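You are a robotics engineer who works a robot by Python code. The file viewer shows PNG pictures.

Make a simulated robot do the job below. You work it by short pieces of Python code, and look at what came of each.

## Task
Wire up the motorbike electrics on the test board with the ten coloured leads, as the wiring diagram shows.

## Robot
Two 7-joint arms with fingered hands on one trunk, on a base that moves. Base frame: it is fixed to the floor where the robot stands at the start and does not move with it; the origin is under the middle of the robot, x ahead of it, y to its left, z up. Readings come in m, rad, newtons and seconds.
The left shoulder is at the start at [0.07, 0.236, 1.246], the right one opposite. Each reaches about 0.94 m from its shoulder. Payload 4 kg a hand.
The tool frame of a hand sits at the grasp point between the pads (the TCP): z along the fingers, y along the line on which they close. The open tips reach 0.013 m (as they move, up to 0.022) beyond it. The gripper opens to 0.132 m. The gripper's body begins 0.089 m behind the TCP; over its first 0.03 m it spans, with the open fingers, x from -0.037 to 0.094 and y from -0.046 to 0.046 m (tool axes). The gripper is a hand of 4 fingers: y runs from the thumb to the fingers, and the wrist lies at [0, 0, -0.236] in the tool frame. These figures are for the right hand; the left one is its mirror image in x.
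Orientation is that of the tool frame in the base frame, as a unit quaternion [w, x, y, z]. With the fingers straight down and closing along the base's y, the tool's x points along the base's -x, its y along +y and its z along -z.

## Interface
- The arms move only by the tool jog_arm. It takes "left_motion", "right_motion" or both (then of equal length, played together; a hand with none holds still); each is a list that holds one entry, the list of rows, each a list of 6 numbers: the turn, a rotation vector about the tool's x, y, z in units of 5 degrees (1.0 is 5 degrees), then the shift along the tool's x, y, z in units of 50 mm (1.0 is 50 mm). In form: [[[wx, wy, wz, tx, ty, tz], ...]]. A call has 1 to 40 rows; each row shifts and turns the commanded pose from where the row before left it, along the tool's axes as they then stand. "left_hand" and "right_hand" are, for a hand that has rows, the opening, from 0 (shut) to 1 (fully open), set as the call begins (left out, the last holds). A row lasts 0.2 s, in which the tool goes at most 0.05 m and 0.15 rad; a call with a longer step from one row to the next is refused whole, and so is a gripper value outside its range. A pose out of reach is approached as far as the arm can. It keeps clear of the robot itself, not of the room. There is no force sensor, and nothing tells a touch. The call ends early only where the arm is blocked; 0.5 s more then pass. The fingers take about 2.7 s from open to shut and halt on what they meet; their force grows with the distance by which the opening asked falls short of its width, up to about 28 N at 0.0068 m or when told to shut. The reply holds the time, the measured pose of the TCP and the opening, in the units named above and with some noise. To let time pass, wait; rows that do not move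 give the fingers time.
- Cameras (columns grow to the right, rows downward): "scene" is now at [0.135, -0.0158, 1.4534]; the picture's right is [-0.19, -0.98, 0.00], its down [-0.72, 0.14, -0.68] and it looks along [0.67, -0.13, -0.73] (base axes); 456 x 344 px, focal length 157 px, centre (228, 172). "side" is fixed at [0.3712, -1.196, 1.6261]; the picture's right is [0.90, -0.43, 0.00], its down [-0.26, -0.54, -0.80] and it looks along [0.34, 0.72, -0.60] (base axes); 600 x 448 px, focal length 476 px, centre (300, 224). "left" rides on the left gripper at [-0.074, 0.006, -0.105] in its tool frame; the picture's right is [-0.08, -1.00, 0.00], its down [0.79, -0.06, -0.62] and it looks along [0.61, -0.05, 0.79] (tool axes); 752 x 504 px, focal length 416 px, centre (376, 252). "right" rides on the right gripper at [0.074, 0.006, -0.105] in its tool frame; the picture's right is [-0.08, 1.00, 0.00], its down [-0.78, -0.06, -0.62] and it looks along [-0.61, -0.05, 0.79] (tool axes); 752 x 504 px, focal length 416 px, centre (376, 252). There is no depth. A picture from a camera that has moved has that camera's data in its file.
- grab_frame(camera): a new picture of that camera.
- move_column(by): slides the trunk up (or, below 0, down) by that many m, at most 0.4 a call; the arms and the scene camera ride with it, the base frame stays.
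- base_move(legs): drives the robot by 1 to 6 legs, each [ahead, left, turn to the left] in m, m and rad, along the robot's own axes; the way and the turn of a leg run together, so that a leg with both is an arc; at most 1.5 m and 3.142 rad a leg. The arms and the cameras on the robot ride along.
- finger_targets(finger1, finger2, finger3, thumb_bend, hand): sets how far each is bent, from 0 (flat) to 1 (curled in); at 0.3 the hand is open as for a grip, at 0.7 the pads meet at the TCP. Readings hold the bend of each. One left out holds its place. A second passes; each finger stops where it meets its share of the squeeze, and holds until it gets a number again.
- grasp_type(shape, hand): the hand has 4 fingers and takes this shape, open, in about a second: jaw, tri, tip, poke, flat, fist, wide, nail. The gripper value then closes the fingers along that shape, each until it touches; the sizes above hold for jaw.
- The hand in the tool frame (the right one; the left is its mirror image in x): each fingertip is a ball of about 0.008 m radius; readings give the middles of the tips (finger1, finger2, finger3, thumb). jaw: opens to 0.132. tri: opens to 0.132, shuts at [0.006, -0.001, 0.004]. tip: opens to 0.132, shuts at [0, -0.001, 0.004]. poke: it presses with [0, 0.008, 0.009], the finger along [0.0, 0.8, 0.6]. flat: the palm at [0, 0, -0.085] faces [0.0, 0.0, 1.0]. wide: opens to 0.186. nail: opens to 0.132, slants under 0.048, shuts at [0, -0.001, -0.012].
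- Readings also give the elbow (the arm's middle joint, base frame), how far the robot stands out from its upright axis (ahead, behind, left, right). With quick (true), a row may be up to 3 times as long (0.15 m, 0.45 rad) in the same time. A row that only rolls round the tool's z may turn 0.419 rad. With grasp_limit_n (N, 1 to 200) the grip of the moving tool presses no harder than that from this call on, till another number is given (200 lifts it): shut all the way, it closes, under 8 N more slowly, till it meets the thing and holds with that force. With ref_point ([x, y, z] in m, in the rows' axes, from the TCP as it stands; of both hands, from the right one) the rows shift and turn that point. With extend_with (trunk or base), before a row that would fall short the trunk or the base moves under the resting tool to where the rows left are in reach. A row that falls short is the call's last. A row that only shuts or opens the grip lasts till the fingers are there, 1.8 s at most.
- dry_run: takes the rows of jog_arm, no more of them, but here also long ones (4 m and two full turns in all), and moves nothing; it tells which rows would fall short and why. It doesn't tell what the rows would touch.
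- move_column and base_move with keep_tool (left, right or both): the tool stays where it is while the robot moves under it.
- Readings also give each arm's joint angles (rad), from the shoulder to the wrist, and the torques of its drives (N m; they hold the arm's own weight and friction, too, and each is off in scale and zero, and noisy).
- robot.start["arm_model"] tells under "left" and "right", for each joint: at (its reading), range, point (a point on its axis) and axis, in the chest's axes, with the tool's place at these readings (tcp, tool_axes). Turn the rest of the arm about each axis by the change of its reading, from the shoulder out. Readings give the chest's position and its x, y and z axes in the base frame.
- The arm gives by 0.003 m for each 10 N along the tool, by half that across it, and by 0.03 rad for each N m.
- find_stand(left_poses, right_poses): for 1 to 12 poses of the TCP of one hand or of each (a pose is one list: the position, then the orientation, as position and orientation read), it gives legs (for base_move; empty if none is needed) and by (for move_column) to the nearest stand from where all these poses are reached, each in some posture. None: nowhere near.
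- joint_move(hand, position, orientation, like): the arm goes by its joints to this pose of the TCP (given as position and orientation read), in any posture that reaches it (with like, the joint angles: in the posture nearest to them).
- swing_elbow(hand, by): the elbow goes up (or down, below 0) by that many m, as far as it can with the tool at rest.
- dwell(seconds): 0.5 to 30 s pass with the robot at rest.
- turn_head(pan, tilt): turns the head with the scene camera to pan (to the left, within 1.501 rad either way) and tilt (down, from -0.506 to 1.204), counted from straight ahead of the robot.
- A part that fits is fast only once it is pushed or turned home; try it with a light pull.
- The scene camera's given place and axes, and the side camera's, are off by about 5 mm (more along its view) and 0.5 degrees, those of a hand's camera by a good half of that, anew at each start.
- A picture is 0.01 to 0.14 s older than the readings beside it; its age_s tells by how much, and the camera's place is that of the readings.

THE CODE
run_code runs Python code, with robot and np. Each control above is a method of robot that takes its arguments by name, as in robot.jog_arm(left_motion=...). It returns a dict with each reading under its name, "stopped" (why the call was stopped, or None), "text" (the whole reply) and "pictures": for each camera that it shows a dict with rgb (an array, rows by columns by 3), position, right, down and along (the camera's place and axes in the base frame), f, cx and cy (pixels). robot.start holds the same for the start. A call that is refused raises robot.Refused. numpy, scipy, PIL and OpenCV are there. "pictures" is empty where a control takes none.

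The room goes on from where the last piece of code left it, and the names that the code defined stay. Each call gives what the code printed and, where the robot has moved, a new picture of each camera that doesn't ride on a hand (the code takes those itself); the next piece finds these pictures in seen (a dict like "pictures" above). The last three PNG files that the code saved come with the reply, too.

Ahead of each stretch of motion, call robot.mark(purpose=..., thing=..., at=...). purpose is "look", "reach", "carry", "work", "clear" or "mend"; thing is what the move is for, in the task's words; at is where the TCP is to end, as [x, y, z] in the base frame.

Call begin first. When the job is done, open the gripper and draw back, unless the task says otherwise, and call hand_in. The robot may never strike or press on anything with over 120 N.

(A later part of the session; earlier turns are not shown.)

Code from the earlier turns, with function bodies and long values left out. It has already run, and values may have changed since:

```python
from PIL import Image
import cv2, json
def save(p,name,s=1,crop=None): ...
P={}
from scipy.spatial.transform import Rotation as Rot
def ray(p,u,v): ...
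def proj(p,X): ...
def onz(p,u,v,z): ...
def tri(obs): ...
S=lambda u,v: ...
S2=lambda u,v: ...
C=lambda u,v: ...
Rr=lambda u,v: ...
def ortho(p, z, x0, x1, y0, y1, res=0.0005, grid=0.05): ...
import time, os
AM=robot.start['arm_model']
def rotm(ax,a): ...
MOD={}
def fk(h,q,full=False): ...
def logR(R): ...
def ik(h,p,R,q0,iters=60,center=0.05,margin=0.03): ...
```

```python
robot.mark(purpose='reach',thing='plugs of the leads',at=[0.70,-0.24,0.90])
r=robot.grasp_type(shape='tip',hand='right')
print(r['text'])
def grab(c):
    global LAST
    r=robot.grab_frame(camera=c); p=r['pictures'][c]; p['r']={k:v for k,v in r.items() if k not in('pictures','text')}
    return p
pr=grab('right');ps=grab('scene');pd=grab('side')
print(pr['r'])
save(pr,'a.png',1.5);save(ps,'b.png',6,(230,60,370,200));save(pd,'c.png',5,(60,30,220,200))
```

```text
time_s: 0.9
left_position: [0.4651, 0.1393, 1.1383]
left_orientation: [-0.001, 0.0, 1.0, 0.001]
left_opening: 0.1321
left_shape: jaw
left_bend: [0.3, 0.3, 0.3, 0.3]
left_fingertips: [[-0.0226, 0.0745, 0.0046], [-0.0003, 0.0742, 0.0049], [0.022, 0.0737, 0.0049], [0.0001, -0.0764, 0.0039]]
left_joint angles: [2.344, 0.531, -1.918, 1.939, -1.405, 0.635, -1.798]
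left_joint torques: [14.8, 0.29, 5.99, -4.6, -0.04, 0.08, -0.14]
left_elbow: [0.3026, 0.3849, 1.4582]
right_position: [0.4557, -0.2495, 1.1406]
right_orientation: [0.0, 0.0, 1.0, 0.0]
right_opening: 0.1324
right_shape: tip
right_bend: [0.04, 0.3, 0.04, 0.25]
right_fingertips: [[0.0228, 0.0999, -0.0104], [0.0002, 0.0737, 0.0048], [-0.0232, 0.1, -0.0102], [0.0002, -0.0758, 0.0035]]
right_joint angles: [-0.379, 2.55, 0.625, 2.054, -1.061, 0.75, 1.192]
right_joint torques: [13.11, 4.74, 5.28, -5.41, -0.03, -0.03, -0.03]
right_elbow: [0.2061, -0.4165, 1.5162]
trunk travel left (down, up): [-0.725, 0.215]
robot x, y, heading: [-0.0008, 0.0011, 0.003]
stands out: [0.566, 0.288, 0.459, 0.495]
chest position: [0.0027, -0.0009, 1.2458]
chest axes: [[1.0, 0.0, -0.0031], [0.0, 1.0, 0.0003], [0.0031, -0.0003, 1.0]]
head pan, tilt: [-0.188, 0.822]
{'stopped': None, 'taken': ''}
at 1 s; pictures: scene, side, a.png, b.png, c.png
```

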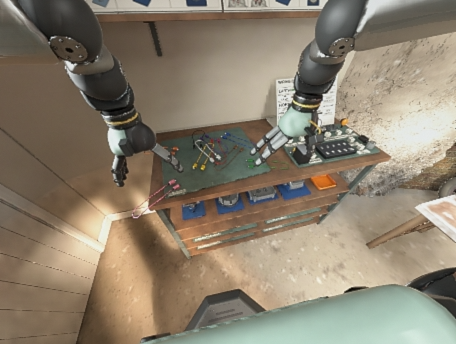

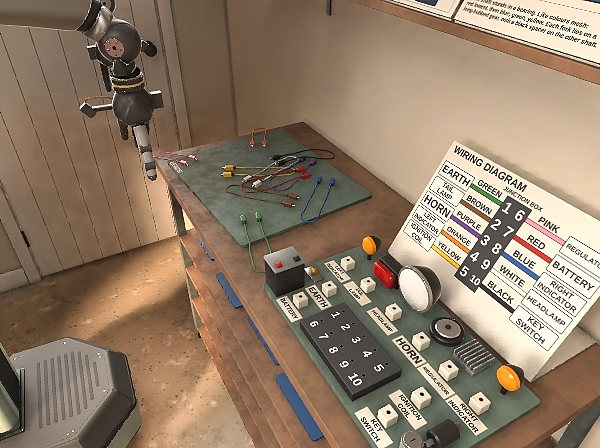

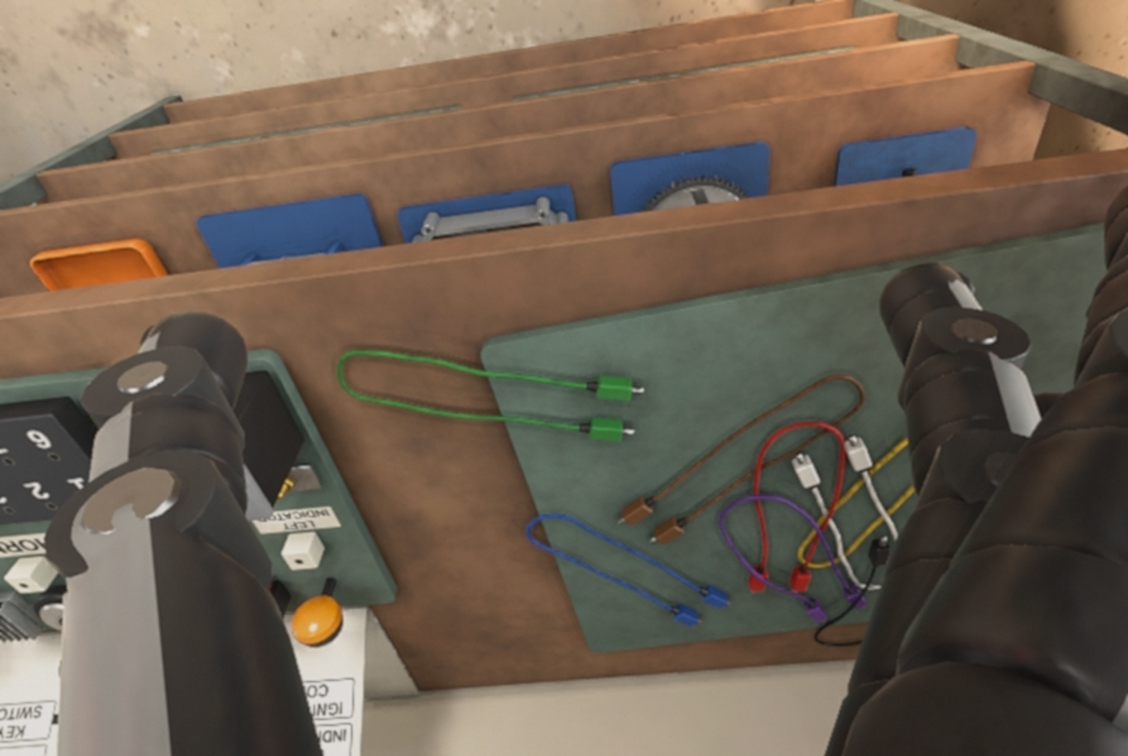

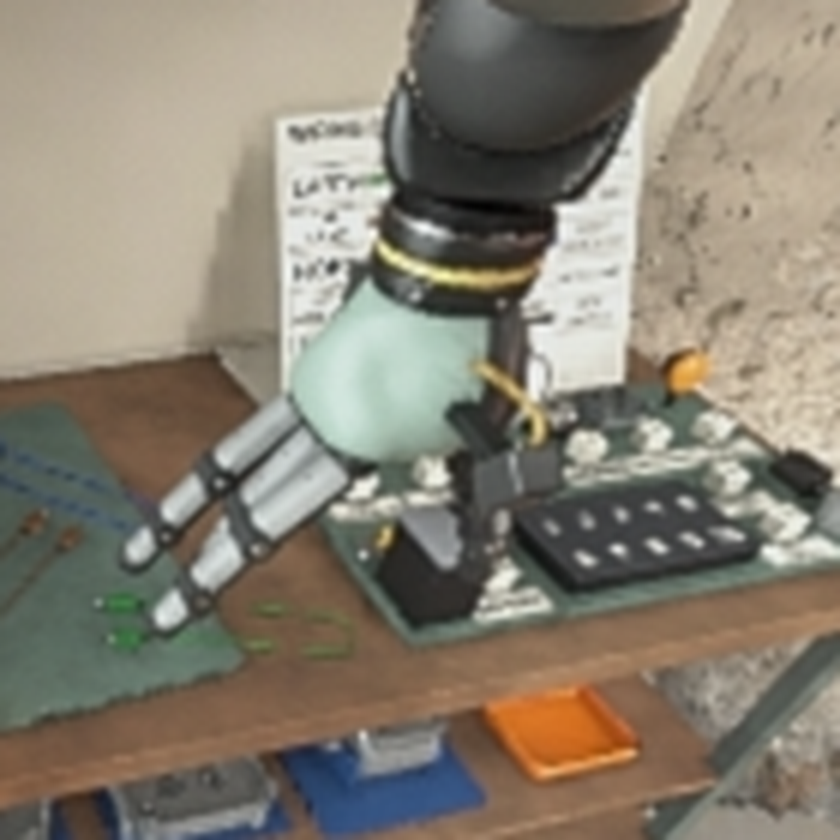

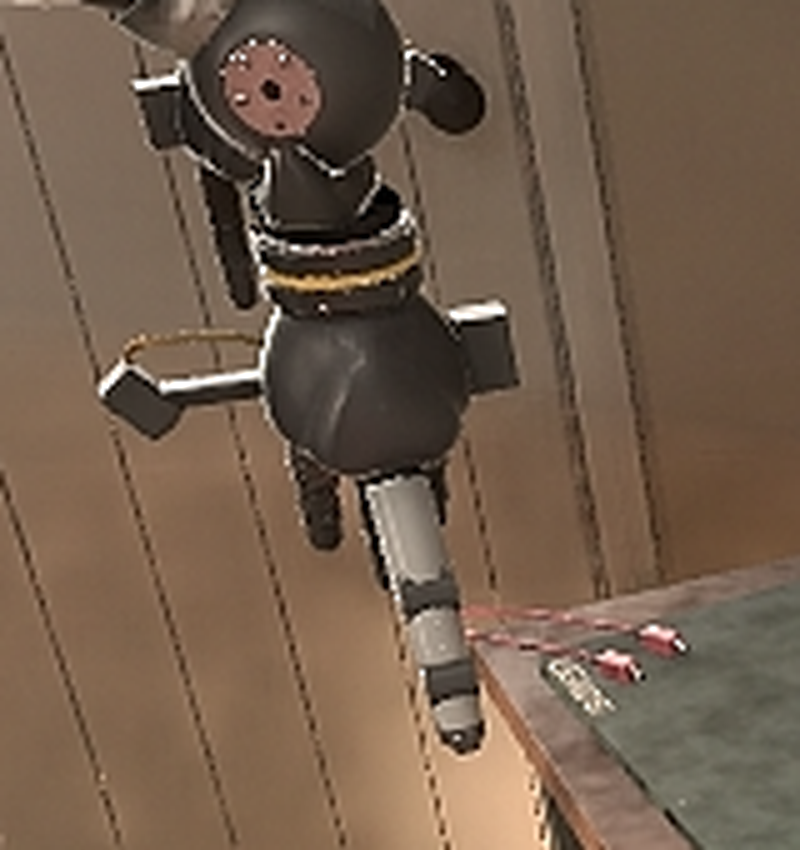

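```python
r=robot.finger_targets(finger1=0.0,finger2=0.6,finger3=1.0,thumb_bend=0.6,hand='right')
print({k:r[k] for k in r if k.startswith('right')})
pr=grab('right');ps=grab('scene');pd=grab('side')
save(pr,'a.png',1.5);save(ps,'b.png',6,(230,60,370,200));save(pd,'c.png',5,(60,30,220,200))
for i in range(4):
    p=grab('right');print(p['position'],p['along'])
```

```text
{'right_position': [0.4547, -0.2501, 1.1404], 'right_orientation': [0.0, 0.0, 1.0, 0.0], 'right_opening': 0.1179, 'right_shape': 'fingers', 'right_bend': [0.0, 0.6, 0.7, 0.6], 'right_fingertips': [[0.0227, 0.1033, -0.013], [-0.0001, 0.0249, 0.0061], [-0.0228, 0.0072, 0.0069], [0.0001, -0.0269, 0.0044]], 'right_joint angles': [-0.375, 2.546, 0.627, 2.059, -1.063, 0.75, 1.196], 'right_joint torques': [12.53, 4.66, 5.41, -5.55, -0.09, -0.04, -0.07], 'right_elbow': [0.2003, -0.4171, 1.5159]}
[ 0.3799 -0.2443  1.2473] [ 0.6142 -0.0486 -0.7877]
[ 0.3799 -0.2443  1.2473] [ 0.6142 -0.0486 -0.7877]
[ 0.3799 -0.2443  1.2473] [ 0.6142 -0.0486 -0.7877]
[ 0.3799 -0.2443  1.2473] [ 0.6142 -0.0486 -0.7877]
at 3 s; pictures: scene, side, a.png, b.png, c.png
```

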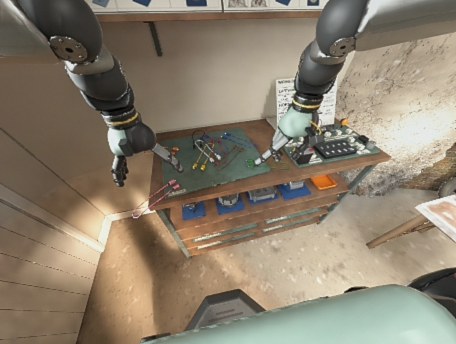

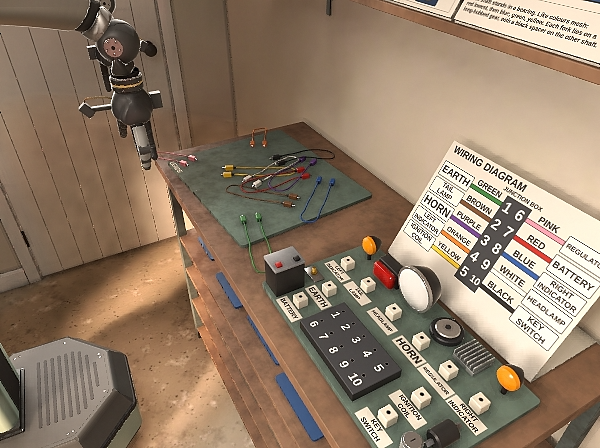

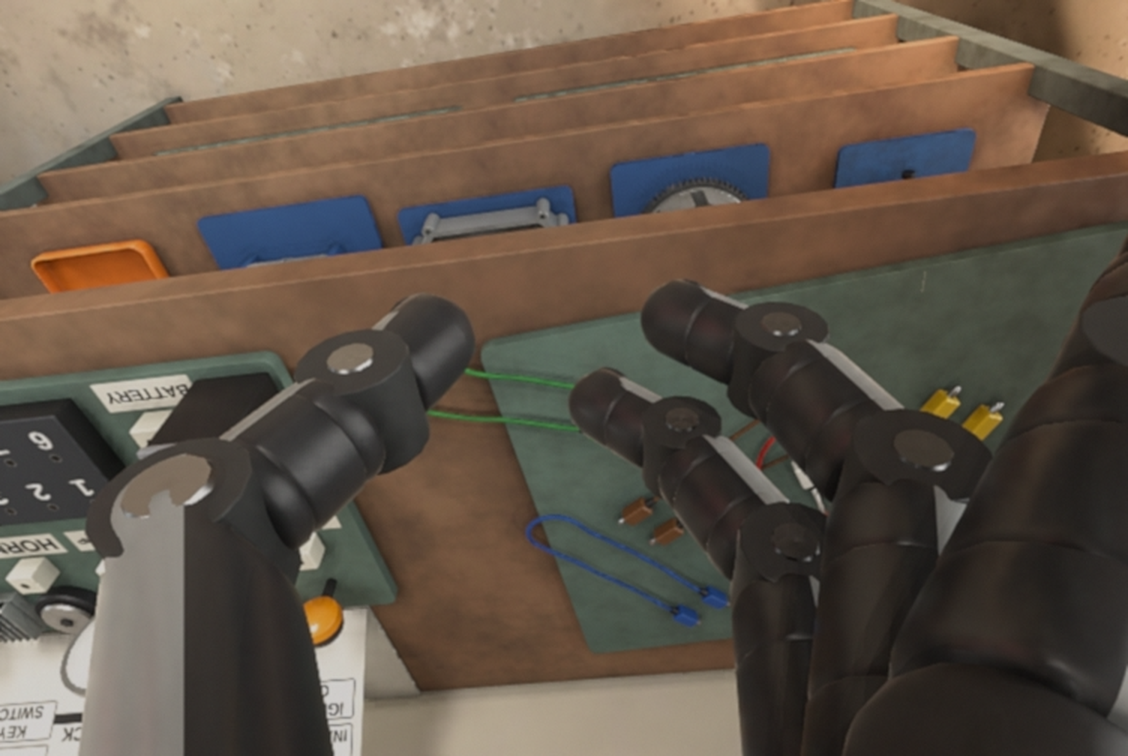

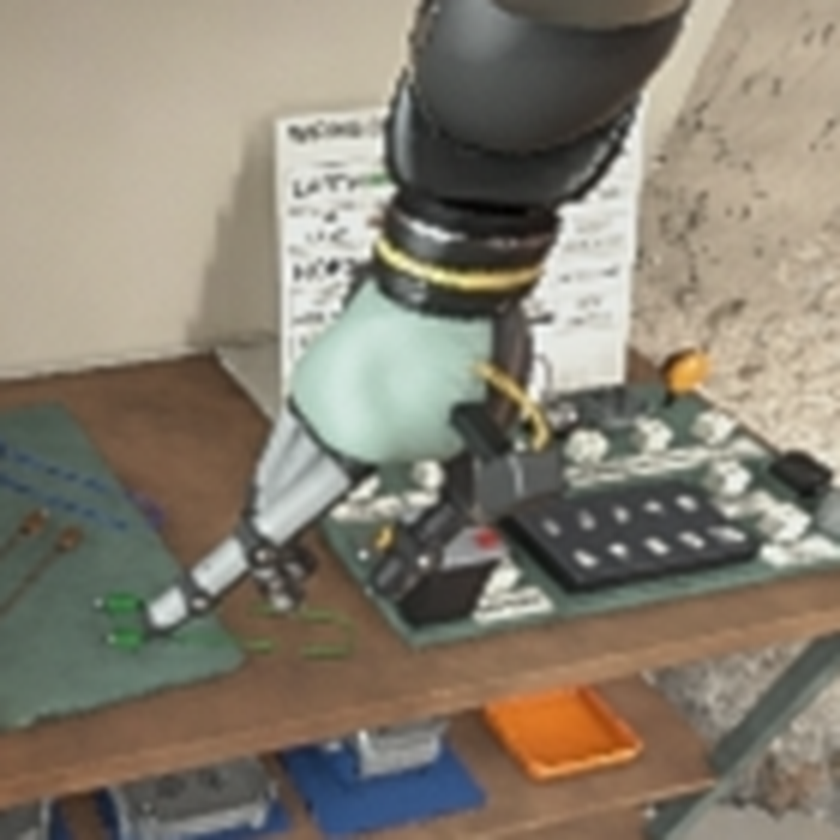

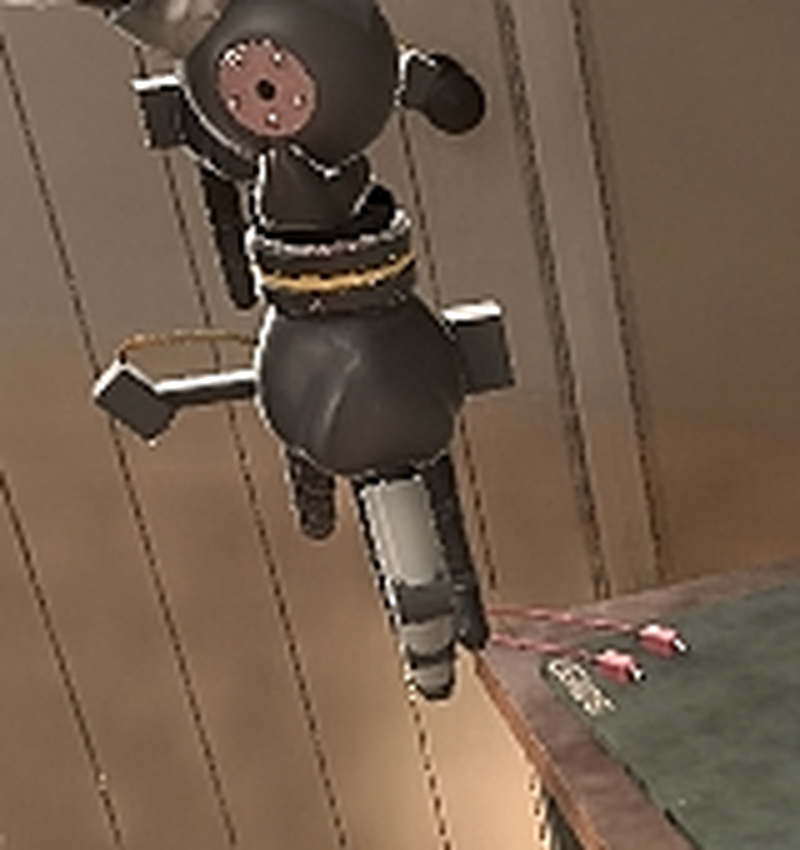

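```python
time.sleep(2)
r=robot.grab_frame(camera='right');print(r['text'])
pr=grab('right');save(pr,'a.png',1.5)
r=robot.dry_run(right_motion=[[[0,0,0,0,0,0]]]);print(r['text'],r.keys())
```

```text
taken
every row is in reach
right fingertips at the last pose, as now bent (base frame): [[0.432, -0.146, 1.154], [0.455, -0.224, 1.135], [0.478, -0.242, 1.134], [0.455, -0.276, 1.137]] dict_keys(['stopped', 'text', 'every row is in reach', 'right fingertips at the last pose, as now bent (base frame)', 'pictures'])
at 3 s; pictures: scene, side, a.png
```

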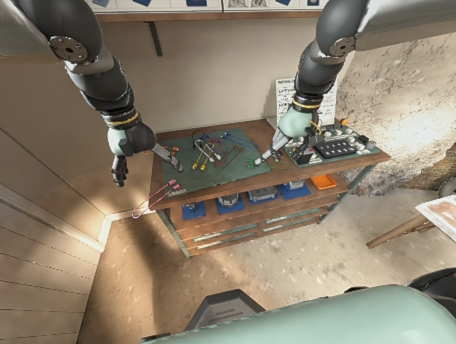

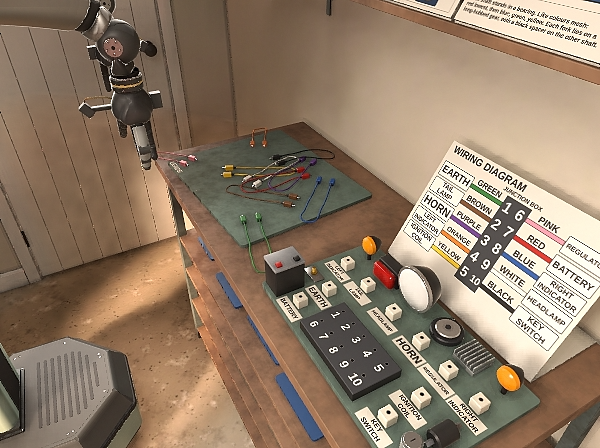

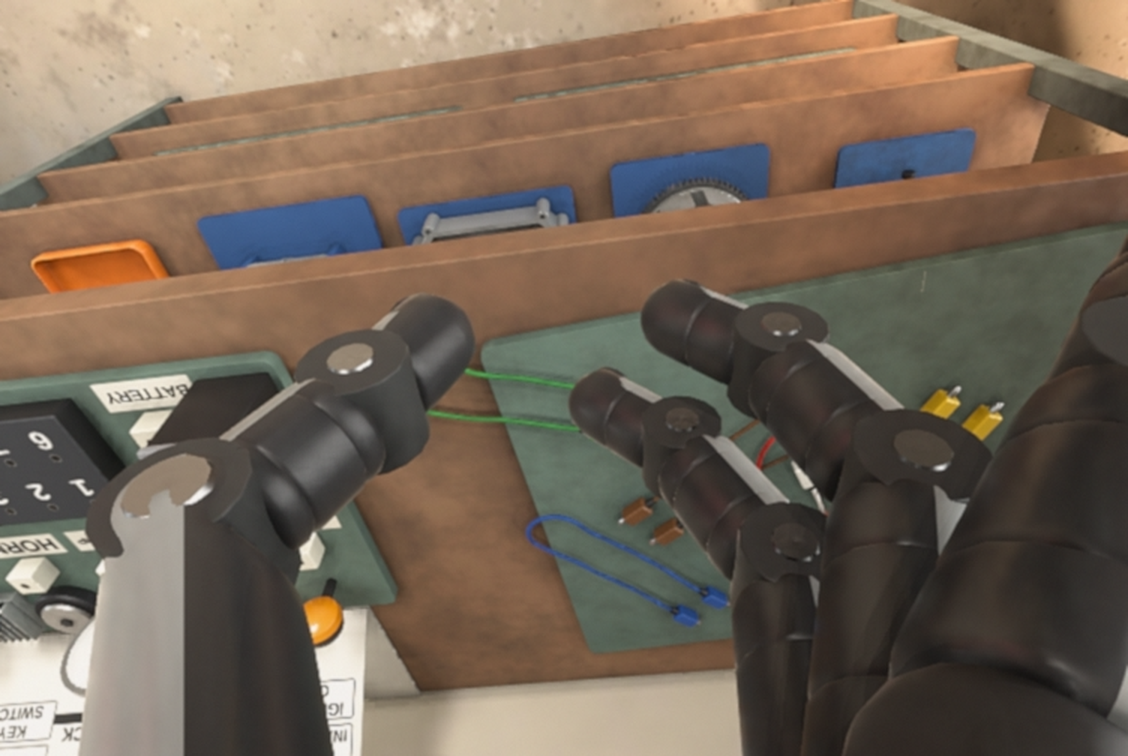

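```python
UP=np.array([0,0,1.])
def Rz(a): return rotm([0,0,1],a)
def R_pick(h,psi,th,fam='A',roll=0):
    d=np.array([np.cos(psi),np.sin(psi),0]);z=np.sin(th)*d-np.cos(th)*UP;c=np.cos(th)*d+np.sin(th)*UP
    if fam=='B':c=-c
    x=c if h=='right' else -c
    R=np.stack([x,np.cross(z,x),z],1)
    if roll:
        s=np.sign(np.cross(d,R[:,1])@UP); R=rotm(d,s*roll)@R
    return R
def R_ins(h,lean,phi,fam='A'):
    hv=np.array([np.cos(lean),np.sin(lean),0]);z=-np.sin(phi)*hv-np.cos(phi)*UP;c=np.cos(phi)*hv-np.sin(phi)*UP
    if fam=='B':c=-c
    x=c if h=='right' else -c
    return np.stack([x,np.cross(z,x),z],1)
def to_chest(p,R,st):
    bx,by,hd,cz=st;Rb=Rz(hd);return Rb.T@(np.asarray(p)-[bx,by,cz]),Rb.T@R
SEEDS={'left':[[0.5,0.5,-0.5,1.5,0,-0.5,a] for a in(-1.8,0,1.8)]+[[1.0,1.2,-1.2,1.5,0,0,a] for a in(-1.8,0,1.8)]}
SEEDS['right']=[[q[0],q[1],-q[2],q[3],-q[4],q[5],-q[6]] for q in SEEDS['left']]
def margin(h,q):
    m=MOD[h]['rng'];return np.minimum(q-m[:,0],m[:,1]-q).min()
def best_ik(h,p,R,st,seeds=None):
    pc,Rc=to_chest(p,R,st);best=None
    for s in (seeds or SEEDS[h]):
        q,e=ik(h,pc,Rc,s,iters=40)
        sc=margin(h,q) if e<2e-3 else -e
        if best is None or sc>best[0]:best=(sc,q)
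        if sc>0.35:break
    return best
d2r=np.pi/180
t=time.time()
for h in ['right','left']:
    print(h,'pick A at 45: rows y rel. to base, cols psi')
    for y in [-0.5,-0.25,0,0.25,0.5]:
        print('%5.2f'%y,' '.join('%5.2f'%best_ik(h,[0.6,y,0.9],R_pick(h,a*d2r,45*d2r),(0,0,0,1.3))[0] for a in range(-180,180,30)))
    break
print(list(range(-180,180,30)),time.time()-t)
```

```text
right pick A at 45: rows y rel. to base, cols psi
-0.50 -0.06 -0.03  0.43  0.13  0.35  0.60  0.34  0.23  0.26 -0.02 -0.06 -0.08
-0.25 -0.04 -0.01  0.11 -0.03  0.07  0.33  0.52  0.26  0.19  0.14  0.05 -0.02
 0.00 -0.06 -0.08 -0.06 -0.01  0.04  0.23  0.37  0.33  0.25  0.14  0.44 -0.02
 0.25 -0.18 -0.23 -0.21 -0.17 -0.12 -0.06  0.03  0.26  0.10  0.11 -0.04 -0.15
 0.50 -0.33 -0.40 -0.40 -0.36 -0.31 -0.25 -0.18 -0.14 -0.12 -0.14 -0.19 -0.25
[-180, -150, -120, -90, -60, -30, 0, 30, 60, 90, 120, 150] 3.9836184978485107
at 3 s; pictures: none, as the robot has not moved
```

```python
def brot(ax,a):
    K=np.array([[0,-ax[2],ax[1]],[ax[2],0,-ax[0]],[-ax[1],ax[0],0]])
    return np.eye(3)+np.sin(a)[:,None,None]*K+(1-np.cos(a))[:,None,None]*(K@K)
def bfk(h,Q):
    m=MOD[h];N=len(Q);R=np.tile(np.eye(3),(N,1,1));t=np.zeros((N,3));pts=np.zeros((N,7,3));axs=np.zeros((N,7,3))
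    for i in range(7):
        pts[:,i]=R@m['pt'][i]+t;axs[:,i]=R@m['ax'][i]
        R=R@brot(m['ax'][i],Q[:,i]-m['at'][i]);t=pts[:,i]-R@m['pt'][i]
    return R@m['tcp']+t,R@m['R'],pts,axs
def bik(h,p,R,Q,iters=40,center=0.06):
    m=MOD[h];Q=np.array(Q,float);lo=m['rng'][:,0]+0.02;hi=m['rng'][:,1]-0.02
    for it in range(iters):
        pc,Rc,pts,axs=bfk(h,Q)
        e=np.concatenate([p-pc,0.25*Rot.from_matrix(R@Rc.transpose(0,2,1)).as_rotvec()],1)
        J=np.concatenate([np.cross(axs,pc[:,None]-pts),0.25*axs],2).transpose(0,2,1)
        g=center*4*(np.exp(-(Q-lo)/0.25)-np.exp(-(hi-Q)/0.25))*(it<iters-6)
        act=np.ones_like(Q)
        for k in range(2):
            Ja=J*act[:,None,:]
            rhs=e-(Ja@(g*act)[...,None])[...,0]
            dq=(Ja.transpose(0,2,1)@np.linalg.solve(Ja@Ja.transpose(0,2,1)+2e-4*np.eye(6),rhs[...,None]))[...,0]+g*act
            act=act*~(((Q<=lo+1e-6)&(dq<0))|((Q>=hi-1e-6)&(dq>0)))
        n=np.abs(dq).max(1,keepdims=True);dq*=np.minimum(1,0.4/(n+1e-9))
        Q=np.clip(Q+dq,lo,hi)
    pc,Rc,pts,axs=bfk(h,Q)
    e=np.linalg.norm(np.concatenate([p-pc,0.25*Rot.from_matrix(R@Rc.transpose(0,2,1)).as_rotvec()],1),axis=1)
    mg=np.minimum(Q-m['rng'][:,0],m['rng'][:,1]-Q).min(1)
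    return Q,e,mg,pts
def stands_eval(h,p,R,stands,seeds=None):
    seeds=seeds or SEEDS[h]
    pr=[to_chest(p,R,s) for s in stands]
    pp=np.repeat(np.array([a for a,b in pr]),len(seeds),0);RR=np.repeat(np.array([b for a,b in pr]),len(seeds),0)
    Q,e,mg,pts=bik(h,pp,RR,np.tile(seeds,(len(stands),1)))
    sgn=1 if h=='left' else -1
    sc=np.where(e<2e-3,mg,-e)
    sc=np.where((pts[:,3,1]*sgn<0.12)&(pts[:,3,0]<0.3),-0.5,sc)
    sc=sc.reshape(len(stands),-1);i=sc.argmax(1);Q=Q.reshape(len(stands),-1,7)
    return sc.max(1),Q[np.arange(len(stands)),i]
LE={'green':((0.662,-0.231),(0.701,-0.239),80),'brown':((0.797,-0.217),(0.827,-0.189),-45),'blue':((0.928,-0.144),(0.958,-0.169),50),'red':((0.905,-0.062),(0.903,-0.103),0),'purple':((0.94,-0.005),(0.963,-0.04),38),'white':((0.745,-0.04),(0.76,-0.08),-155),'yellow':((0.716,0.041),(0.698,0.004),155),'black':((0.872,0.038),(0.872,-0.002),180),'orange':((0.84,0.16),(0.875,0.145),-110),'pink':((0.629,0.148),(0.598,0.13),-55)}
t=time.time()
for n,(a,b,psi) in LE.items():
    p=np.r_[(np.array(a)+b)/2,0.9]
    st=[(bx,p[1]+dy,hd*d2r,cz) for bx in(0.0,0.1,0.2) for dy in(-0.45,-0.3,-0.15,0,0.15,0.3,0.45) for hd in(-30,0,30) for cz in(1.15,1.3,1.44)]
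    for fam in 'AB':
        sl,_=stands_eval('left',p,R_pick('left',psi*d2r,45*d2r,fam),st,SEEDS['left'][3:])
        sr,_=stands_eval('right',p,R_pick('right',psi*d2r,45*d2r,fam),st,SEEDS['right'][3:])
        sb=np.minimum(sl,sr)
        print(n,fam,'L %.2f'%sl.max(),np.round(st[sl.argmax()],2),'R %.2f'%sr.max(),np.round(st[sr.argmax()],2),'both %.2f'%sb.max(),np.round(st[sb.argmax()],2))
print(time.time()-t)
# shelf front lower edge
for z in (1.3,1.35,1.4,1.45):
    print(z,onz(P['side'],880/2.5,0,z),onz(P['side'],600,205/2.5,z),onz(P['scene'],228,18,z) if z<1.45 else '')
```

```text
green A L 0.54 [ 0.2  -0.68  0.52  1.44] R 0.44 [ 0.2  -0.68  0.52  1.15] both 0.18 [ 0.2  -0.68  0.52  1.44]
green B L 0.54 [ 0.2  -0.68  0.52  1.44] R 0.98 [ 0.1  -0.08  0.52  1.44] both 0.44 [ 0.2  -0.68  0.52  1.44]
brown A L 0.80 [ 0.2  -0.65  0.    1.44] R 0.64 [0.   0.25 0.52 1.44] both 0.40 [ 0.2   0.25 -0.52  1.15]
brown B L 1.19 [ 0.1  -0.5  -0.52  1.44] R 0.68 [0.   0.25 0.52 1.3 ] both 0.47 [ 0.2   0.25 -0.52  1.15]
blue A L 0.86 [ 0.2  -0.61 -0.52  1.44] R 0.63 [ 0.1  -0.01  0.52  1.44] both 0.11 [ 0.2  -0.61  0.52  1.15]
blue B L 0.96 [ 0.2  -0.61 -0.52  1.44] R 0.69 [0.2  0.14 0.52 1.44] both 0.21 [ 0.2  -0.31  0.    1.3 ]
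red A L 0.82 [ 0.1  -0.53  0.    1.3 ] R 0.80 [0.   0.37 0.52 1.15] both 0.37 [ 0.2  -0.08  0.    1.15]
red B L 1.22 [ 0.1  -0.38 -0.52  1.44] R 0.85 [0.   0.22 0.52 1.3 ] both 0.42 [ 0.2  -0.08  0.    1.15]
purple A L 0.87 [ 0.2  -0.47 -0.52  1.44] R 0.73 [ 0.   -0.02  0.52  1.15] both 0.20 [ 0.2  -0.02  0.    1.15]
purple B L 1.13 [ 0.2  -0.47 -0.52  1.44] R 0.76 [0.2  0.13 0.   1.44] both 0.34 [ 0.2  -0.17  0.    1.3 ]
white A L 0.38 [ 0.2   0.09 -0.52  1.3 ] R 0.56 [0.2  0.39 0.52 1.15] both -0.04 [0.2  0.09 0.   1.3 ]
white B L 0.37 [ 0.2   0.09 -0.52  1.3 ] R 0.57 [0.2  0.39 0.52 1.15] both -0.03 [ 0.2  -0.06  0.    1.3 ]
yellow A L 0.12 [ 0.2  -0.43 -0.52  1.15] R 0.38 [0.2  0.47 0.52 1.15] both -0.05 [ 0.2   0.17 -0.52  1.15]
yellow B L 0.06 [ 0.2  -0.43 -0.52  1.44] R 0.38 [0.2  0.47 0.52 1.15] both -0.02 [ 0.2   0.17 -0.52  1.15]
black A L -0.03 [ 0.2   0.17 -0.52  1.15] R -0.02 [0.2  0.32 0.52 1.15] both -0.14 [0.2  0.17 0.   1.15]
black B L -0.03 [ 0.2  -0.13 -0.52  1.3 ] R -0.02 [0.2  0.32 0.52 1.15] both -0.10 [0.2  0.02 0.   1.3 ]
orange A L 0.76 [ 0.2   0.15 -0.52  1.44] R 0.60 [0.1  0.6  0.52 1.15] both -0.04 [0.2  0.45 0.   1.15]
orange B L 0.75 [ 0.2   0.15 -0.52  1.44] R 0.62 [0.1  0.6  0.52 1.15] both -0.01 [0.2  0.3  0.   1.15]
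pink A L 0.85 [ 0.1  -0.31  0.    1.44] R 0.50 [0.2  0.59 0.   1.44] both 0.34 [ 0.1   0.59 -0.52  1.44]
pink B L 1.07 [ 0.   -0.01  0.    1.44] R 0.33 [ 0.1   0.59 -0.52  1.44] both 0.33 [ 0.1   0.59 -0.52  1.44]
5.669401407241821
1.3 [1.2044 0.1872 1.3   ] [ 1.2719 -0.6345  1.3   ] [ 3.0938 -0.5811  1.3   ]
1.35 [ 1.0766 -0.0249  1.35  ] [ 1.1338 -0.7206  1.35  ] [ 2.1294 -0.3969  1.35  ]
1.4 [ 0.9489 -0.2369  1.4   ] [ 0.9957 -0.8067  1.4   ] [ 1.165  -0.2126  1.4   ]
1.45 [ 0.8211 -0.449   1.45  ] [ 0.8576 -0.8928  1.45  ]
at 3 s; pictures: none, as the robot has not moved
```

```python
def avg(c,n=6):
    ps=[grab(c) for i in range(n)];p=ps[0];p['rgb']=np.mean([q['rgb'] for q in ps],0).round().astype(np.uint8);return p
PS0=avg('side',10)
def height(top,bot,zb):
    b=onz(*S2(*bot),zb);o,d=ray(*S2(*top));s=((b-o)[:2]@d[:2])/(d[:2]@d[:2]);return b,o+s*d
zb=0.894
print('battery',height((112,650),(118,748),zb),height((247,596),(245,700),zb))
print('Jbox',height((463,1192),(465,1220),zb),height((680,1080),(678,1108),zb))
print('key socket',height((612,1310),(612,1342),zb))
print('R ind socket',height((1028,1248),(1022,1280),zb))
print('L ind',height((535,478),(536,583),zb))
print('R ind',height((1165,1058),(1140,1188),zb))
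print('board edge',height((1303,1225),(1300,1240),0.882))
def gridcrop(p,box,s,name,step=10):
    im=Image.fromarray(p['rgb']).crop(box);im=np.array(im.resize((int(im.width*s),int(im.height*s)),Image.BICUBIC))
    for u in range(int(np.ceil(box[0]/step)*step),box[2],step):
        c=int((u-box[0])*s);cv2.line(im,(c,0),(c,6),(255,255,0),1);cv2.putText(im,str(u),(c-12,18),0,0.38,(255,255,0),1)
    for v in range(int(np.ceil(box[1]/step)*step),box[3],step):
        c=int((v-box[1])*s);cv2.line(im,(0,c),(6,c),(255,255,0),1);cv2.putText(im,str(v),(8,c+4),0,0.38,(255,255,0),1)
    if name: Image.fromarray(im).save(name)
    return im
gridcrop(PS0,(255,225,450,390),7,'a.png')
gridcrop(PS0,(340,300,550,448),7,'b.png')
```

```text
battery (array([ 0.6344, -0.5201,  0.894 ]), array([ 0.6336, -0.5197,  0.9572])) (array([ 0.7031, -0.5165,  0.894 ]), array([ 0.7036, -0.5168,  0.9613]))
Jbox (array([ 0.6562, -0.8074,  0.894 ]), array([ 0.6546, -0.8063,  0.9117])) (array([ 0.7588, -0.8005,  0.894 ]), array([ 0.7577, -0.7995,  0.9115]))
key socket (array([ 0.6793, -0.873 ,  0.894 ]), array([ 0.6777, -0.8715,  0.9139]))
R ind socket (array([ 0.831 , -0.9176,  0.894 ]), array([ 0.83  , -0.9159,  0.9131]))
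L ind (array([ 0.8777, -0.503 ,  0.894 ]), array([ 0.8725, -0.4993,  0.9626]))
R ind (array([ 0.8993, -0.907 ,  0.894 ]), array([ 0.8947, -0.8989,  0.9673]))
board edge (array([ 0.947 , -0.9458,  0.882 ]), array([ 0.9464, -0.9445,  0.8906]))
at 3 s; pictures: a.png, b.png
```

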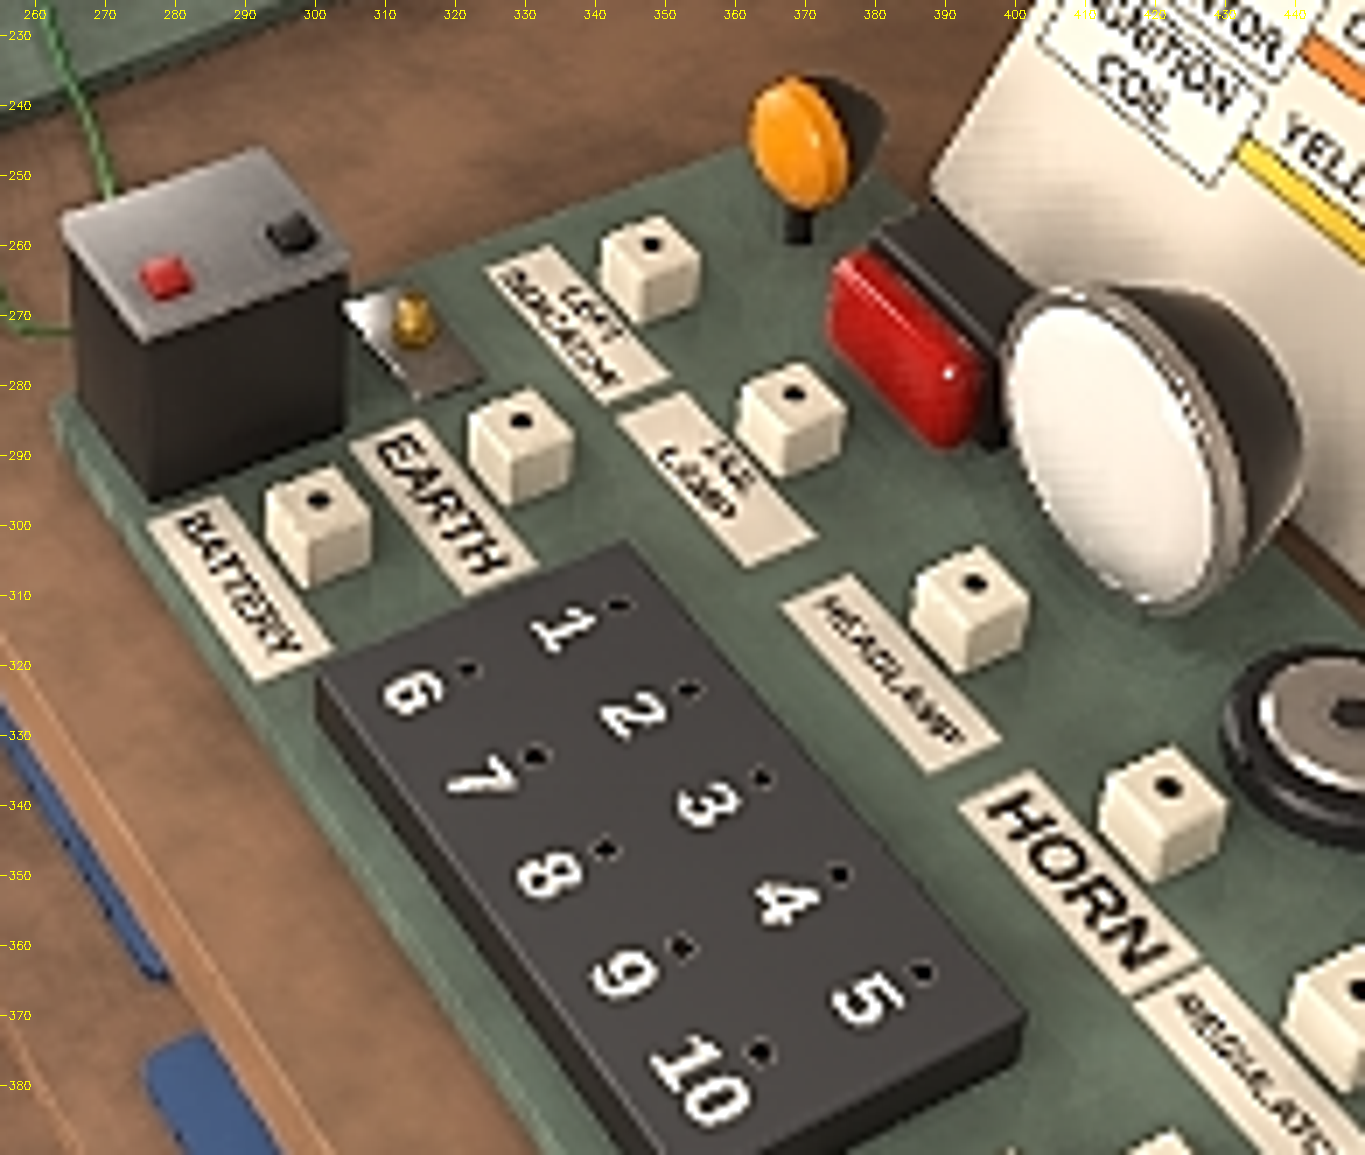

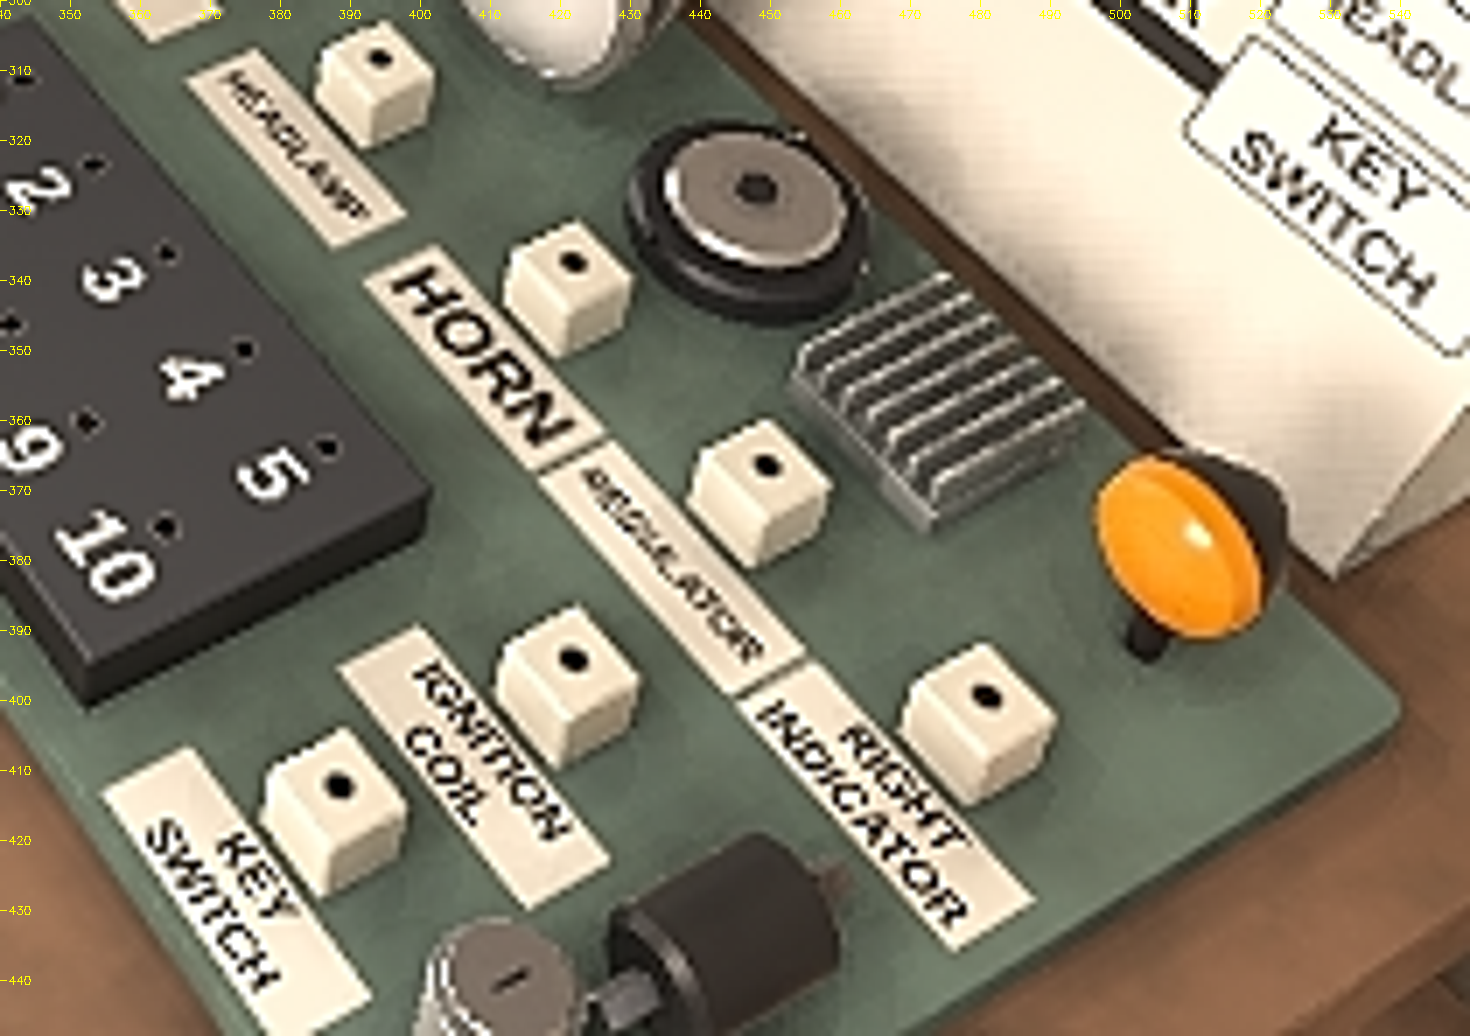

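```python
def pose(r,h):
    q=r[h+'_orientation'];return np.array(r[h+'_position']),Rot.from_quat([q[1],q[2],q[3],q[0]]).as_matrix()
def camR(p): return np.stack([p['right'],p['down'],p['along']],1)
p0,R0=pose(robot.start,'right');print('cam in tool',R0.T@(P['right']['position']-p0),'\n',R0.T@camR(P['right']))
p0l,R0l=pose(robot.start,'left');print('cam in tool',R0l.T@(P['left']['position']-p0l),'\n',R0l.T@camR(P['left']))
ct=dict(position=np.array([0.074,0.006,-0.105]),f=416.4,cx=376,cy=252)
M=R0.T@camR(P['right']);ct.update(right=M[:,0],down=M[:,1],along=M[:,2])
def onx(p,u,v,x):
    o,d=ray(p,u,v);return o+d*(x-o[0])/d[0]
for n,(u,v),x in [('thumb DIP',(350,358),0.0095),('thumb PIP',(168,485),0.0115),('f2 DIP',(781,323),0.0095),('f2 PIP',(922,450),0.0105)]:
    print(n,onx(ct,u/1.5,v/1.5,x))
for t_ in [[-0.0001, 0.0249, 0.0061], [-0.0228, 0.0072, 0.0069], [0.0001, -0.0269, 0.0044]]: print(proj(ct,t_)*1.5)
```

```text
cam in tool [ 0.0728  0.0052 -0.1044] 
 [[-0.0781 -0.7848 -0.6149]
 [ 0.9969 -0.0607 -0.0492]
 [ 0.0013 -0.6168  0.7871]]
cam in tool [-0.0732  0.0057 -0.1056] 
 [[-0.0772  0.7849  0.6147]
 [-0.997  -0.0612 -0.0471]
 [ 0.0006 -0.6166  0.7873]]
thumb DIP [ 0.0095 -0.0385 -0.0126]
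thumb PIP [ 0.0115 -0.0558 -0.0442]
f2 DIP [ 0.0095  0.0401 -0.0102]
f2 PIP [ 0.0105  0.0496 -0.0443]
[681.1497 323.5228]
[601.6853 407.1086]
[437.9051 342.897 ]
at 3 s; pictures: none, as the robot has not moved
```

```python
BA=3.3*d2r
def seg(a,b,ra,rb,n):
    return [np.r_[np.array(a)+(np.array(b)-a)*t,ra+(rb-ra)*t] for t in np.linspace(0,1,n)]
def hand_spheres(h,w=0.018,idle=(0.1033,-0.013)):
    S=[]
    for s in(1,-1):
        tip=[0,s*w,0.005];dip=[0,s*(w+0.013),-0.012];pip=[0,s*(0.039+w*0.5),-0.044];b=[0,s*0.03,-0.09]
        S+=seg(tip,dip,0.0083,0.010,4)+seg(dip,pip,0.010,0.012,5)+seg(pip,b,0.012,0.012,5)
    for x in(0.023,-0.023):
        S+=seg([x,idle[0],idle[1]],[x,0.028,-0.09],0.0085,0.012,12)
    for x in(-0.02,0,0.02):
        for y in(-0.028,0,0.028):
            for z in(-0.103,-0.125,-0.145): S.append(np.array([x,y,z,0.019]))
    S+=seg([0,0,-0.16],[0,0,-0.236],0.04,0.05,5)
    for y in(-0.004,0.016): S.append(np.array([0.08,y,-0.113,0.017]))
    S+=seg([0.04,0.006,-0.125],[0.07,0.006,-0.12],0.008,0.008,3)
    S=np.array(S)
    if h=='left':S[:,0]*=-1
    return S
HOLE0={'LIND':(348.1,259.9),'TAIL':(368.4,281.2),'HEAD':(394.2,308.3),'HORN':(421.8,337.4),'REG':(449.6,366.4),'RIND':(480.9,399.4),'EARTH':(329.4,285.0),'BATT':(300.5,296.4),'COIL':(421.9,394.1),'KEY':(388.4,412.3),
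'J1':(343.3,311.4),'J2':(353.4,323.5),'J3':(363.9,336.1),'J4':(375,349.8),'J5':(386.7,363.8),'J6':(321.8,320.5),'J7':(331.5,332.9),'J8':(341.4,346.3),'J9':(352.4,360.3),'J10':(363.6,375.2)}
HO={k:onz(PS0,u,v,0.914 if k[0]!='J' else 0.912) for k,(u,v) in HOLE0.items()}
for k in HO:print(k,HO[k])
def box(c,hs,yaw=BA): return (np.array(c,float),np.array(hs,float),Rz(yaw))
def obstacles(plugged=()):
    O={'board':box([0.77,-0.70,0.874],[0.16,0.25,0.02]),'table':box([0.835,-0.37,0.862],[0.275,0.63,0.02]),'wall':box([1.165,-0.37,1.2],[0.05,2,1]),
     'battery':box([0.667,-0.494,0.93],[0.037,0.026,0.037]),'jbox':box([0.701,-0.713,0.903],[0.052,0.092,0.009]),
     'stud':box([0.735,-0.505,0.905],[0.008,0.008,0.015]),
     'lind':box([0.878,-0.502,0.93],[0.018,0.022,0.036]),'rind':box([0.9,-0.904,0.93],[0.018,0.022,0.038]),
     'tail':box([0.88,-0.585,0.912],[0.018,0.038,0.02]),'head':box([0.897,-0.675,0.94],[0.03,0.048,0.048]),
     'horn':box([0.888,-0.76,0.905],[0.032,0.032,0.016]),'reg':box([0.893,-0.834,0.905],[0.03,0.027,0.012]),
     'coil':box([0.75,-0.925,0.912],[0.035,0.018,0.02]),'key':box([0.69,-0.925,0.915],[0.017,0.017,0.022]),
     'diagram':(np.array([0.985,-0.70,1.02]),np.array([0.004,0.2,0.15]),Rz(BA)@rotm([0,1,0],20*d2r))}
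    for k,p in HO.items():
        if k[0]!='J':O['s'+k]=box([p[0],p[1],0.904],[0.011,0.011,0.010])
    for k in plugged:
        p=HO[k];O['p'+k]=box([p[0],p[1],p[2]+0.012],[0.0065,0.0065,0.012]);O['r'+k]=box([p[0],p[1],p[2]+0.03],[0.003,0.003,0.006])
    return O
def clearance(h,p,R,O,S=None,skip=()):
    if S is None:S=hand_spheres(h)
    X=S[:,:3]@R.T+p;best=(9,None,None)
    for k,(c,hs,Rb) in O.items():
        if k in skip:continue
        q=np.abs((X-c)@Rb)-hs;d=np.linalg.norm(np.maximum(q,0),axis=1)+np.minimum(q.max(1),0)-S[:,3]
        i=d.argmin()
        if d[i]<best[0]:best=(d[i],k,i)
    return best
def ins_pose(h,k,lean,phi=48*d2r,fam='B',hp=0.016):
    R=R_ins(h,lean,phi,fam);return HO[k]+[0,0,hp]-R@np.array([0,0,0.005]),R
leans=list(range(75,300,15))
for h in['right','left']:
    print(h,'all others plugged   lean:',leans)
    for k in HO:
        O=obstacles([j for j in HO if j!=k])
        print('%6s'%k,' '.join('%4d'%(1000*clearance(h,*ins_pose(h,k,a*d2r+BA),O,skip=('s'+k,))[0]) for a in leans))
```

```text
LIND [ 0.82   -0.5026  0.914 ]
TAIL [ 0.8246 -0.582   0.914 ]
HEAD [ 0.8298 -0.6719  0.914 ]
HORN [ 0.8346 -0.7567  0.914 ]
REG [ 0.8392 -0.8316  0.914 ]
RIND [ 0.8434 -0.9066  0.914 ]
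EARTH [ 0.743  -0.5564  0.914 ]
BATT [ 0.6727 -0.5606  0.914 ]
COIL [ 0.7601 -0.8562  0.914 ]
KEY [ 0.6899 -0.8602  0.914 ]
J1 [ 0.7335 -0.6336  0.912 ]
J2 [ 0.7357 -0.6699  0.912 ]
J3 [ 0.7378 -0.7057  0.912 ]
J4 [ 0.7395 -0.7422  0.912 ]
J5 [ 0.7417 -0.7777  0.912 ]
J6 [ 0.6832 -0.6366  0.912 ]
J7 [ 0.6856 -0.6724  0.912 ]
J8 [ 0.6871 -0.7085  0.912 ]
J9 [ 0.6897 -0.7447  0.912 ]
J10 [ 0.6914 -0.7806  0.912 ]
right all others plugged   lean: [75, 90, 105, 120, 135, 150, 165, 180, 195, 210, 225, 240, 255, 270, 285]
  LIND  -15   -5    0    2   -3  -10   -5    3    4   -2  -15  -11   -5  -10  -18
  TAIL    0   -5   -8   -3  -13   -1    7    5   -3  -24  -30  -37  -28  -26  -27
  HEAD  -30  -18   -8   -9   -8   -1    6    7    0   -6   -7  -13  -24  -23  -30
  HORN  -21  -18  -11  -10   -7    0    7   13    8    0   -1    0    1    1   -5
   REG  -10   -4    6    1   -6  -13   -7    5    1  -17  -14  -25  -24  -20  -12
  RIND  -16   -7  -12  -12   -3    5   14   24   23   20   14    8    0   -9  -16
 EARTH  -33  -24  -18  -11   -2   -2  -10  -13   -8   -2    1    3    7   -5   -8
  BATT  -15   -8  -11  -18  -21  -21  -20  -14   -7    0   -1  -10   -7    2   10
  COIL    0    5   11    3   -6  -16  -11   -4    0    0    0    3  -11   -6    0
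   KEY   12   21   23   16   10   12   11    5    0    1   -3  -15  -11    0   11
    J1   -7    0    0   -8   -2    1   -5   -8  -13  -10   -2   -8   -4  -11    0
    J2    3   -2    0   -8   -2  -10   -8   -8  -14   -9   -3   -8    0   -2   -8
    J3  -11   -2    0   -8   -2   -9   -8   -8   -9  -10   -2   -8  -13   -2    0
    J4  -10   -2    0   -8   -3  -10   -8   -6   -8   -9   -3   -8    0   -4  -10
    J5  -11   -3    0   -8   -2   -9  -11   -6   -1    0   -5   -8  -10    0    0
    J6    0    4    7    7    7    5    0   -5  -13   -9   -2   -8  -11   -2    0
    J7    0   -3    3    5   -2   -9   -9   -6  -13   -9   -2   -8  -10   -2    0
    J8    0   -2    3    4   -3   -9   -8   -5   -8   -9   -3   -8  -11   -2    0
    J9    0   -2    3    5   -2   -9   -9   -6   -9   -9   -2    5    3   -3    0
   J10    0   -3    3    4   -2   -9   -8   -5    0   -3   -4  -12   -3    3    0
left all others plugged   lean: [75, 90, 105, 120, 135, 150, 165, 180, 195, 210, 225, 240, 255, 270, 285]
  LIND  -15   -5    2   10   16    9    7   10    7    9    9    2   -4  -10  -18
  TAIL  -11  -18  -22  -27  -13  -15    2    7   -2  -10   -5    1  -10  -14  -19
  HEAD  -30  -23  -18  -11  -15   -8   -3    5    6   -1  -13  -10  -12  -23  -30
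  HORN  -36  -35  -38  -38  -32  -24    0    7    7   -1  -11   -8  -10   -1    1
   REG   -3   -4    0   -4   -4   -3    1   13   10    0   -8   -7   -5   -2    0
  RIND  -16   -7    0    0   -1    0    8    3   -3  -12   -1   -2  -14  -10  -16
 EARTH  -13   -8   -6    1   -6  -12  -19  -28  -33  -34  -20  -16    3    3   -3
  BATT  -13   -6  -15  -20  -21  -21  -20  -14   -9    2    8   14   22   21   12
  COIL   -4    0    1    3    0   -5   -3    0  -10   -2    3    3    6   -5  -15
   KEY   11    4   -4  -10   -4    0   -6    4    2    2    3    7   14   20   12
    J1    1   -8   -6   -8   -3    1   -2   -6  -11  -10   -2   -8    0   -3  -11
    J2   -1   -2    0   -8   -2  -10   -8   -6   -8   -9   -3   -8    0   -2  -10
    J3   -8   -9    0   -8   -2   -9   -8   -9   -9  -10   -2   -8    0   -2  -11
    J4    0   -2   -5   -8   -3  -10  -13   -9   -8   -9   -3   -8    0   -3    3
    J5  -12   -3    0   -8   -2   -9  -13   -9   -5    1   -2   -8    0    1   -4
    J6    0    1   -5  -13   -2   -1    0   -5   -8   -9   -2    4    3   -2    0
    J7    0   -3    3    5   -2   -9   -9   -6   -9   -9   -2    5    3   -2    0
    J8    0   -2  -11   -8   -3   -9   -8   -5   -8   -9   -3    4    3   -2    0
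    J9    0   -2  -10   -7   -2   -9  -13   -6   -9   -9   -2    5    3   -3    0
   J10    0   -3  -11   -8   -2   -9  -13   -5    0    5    7    7    7    4    0
at 3 s; pictures: none, as the robot has not moved
```

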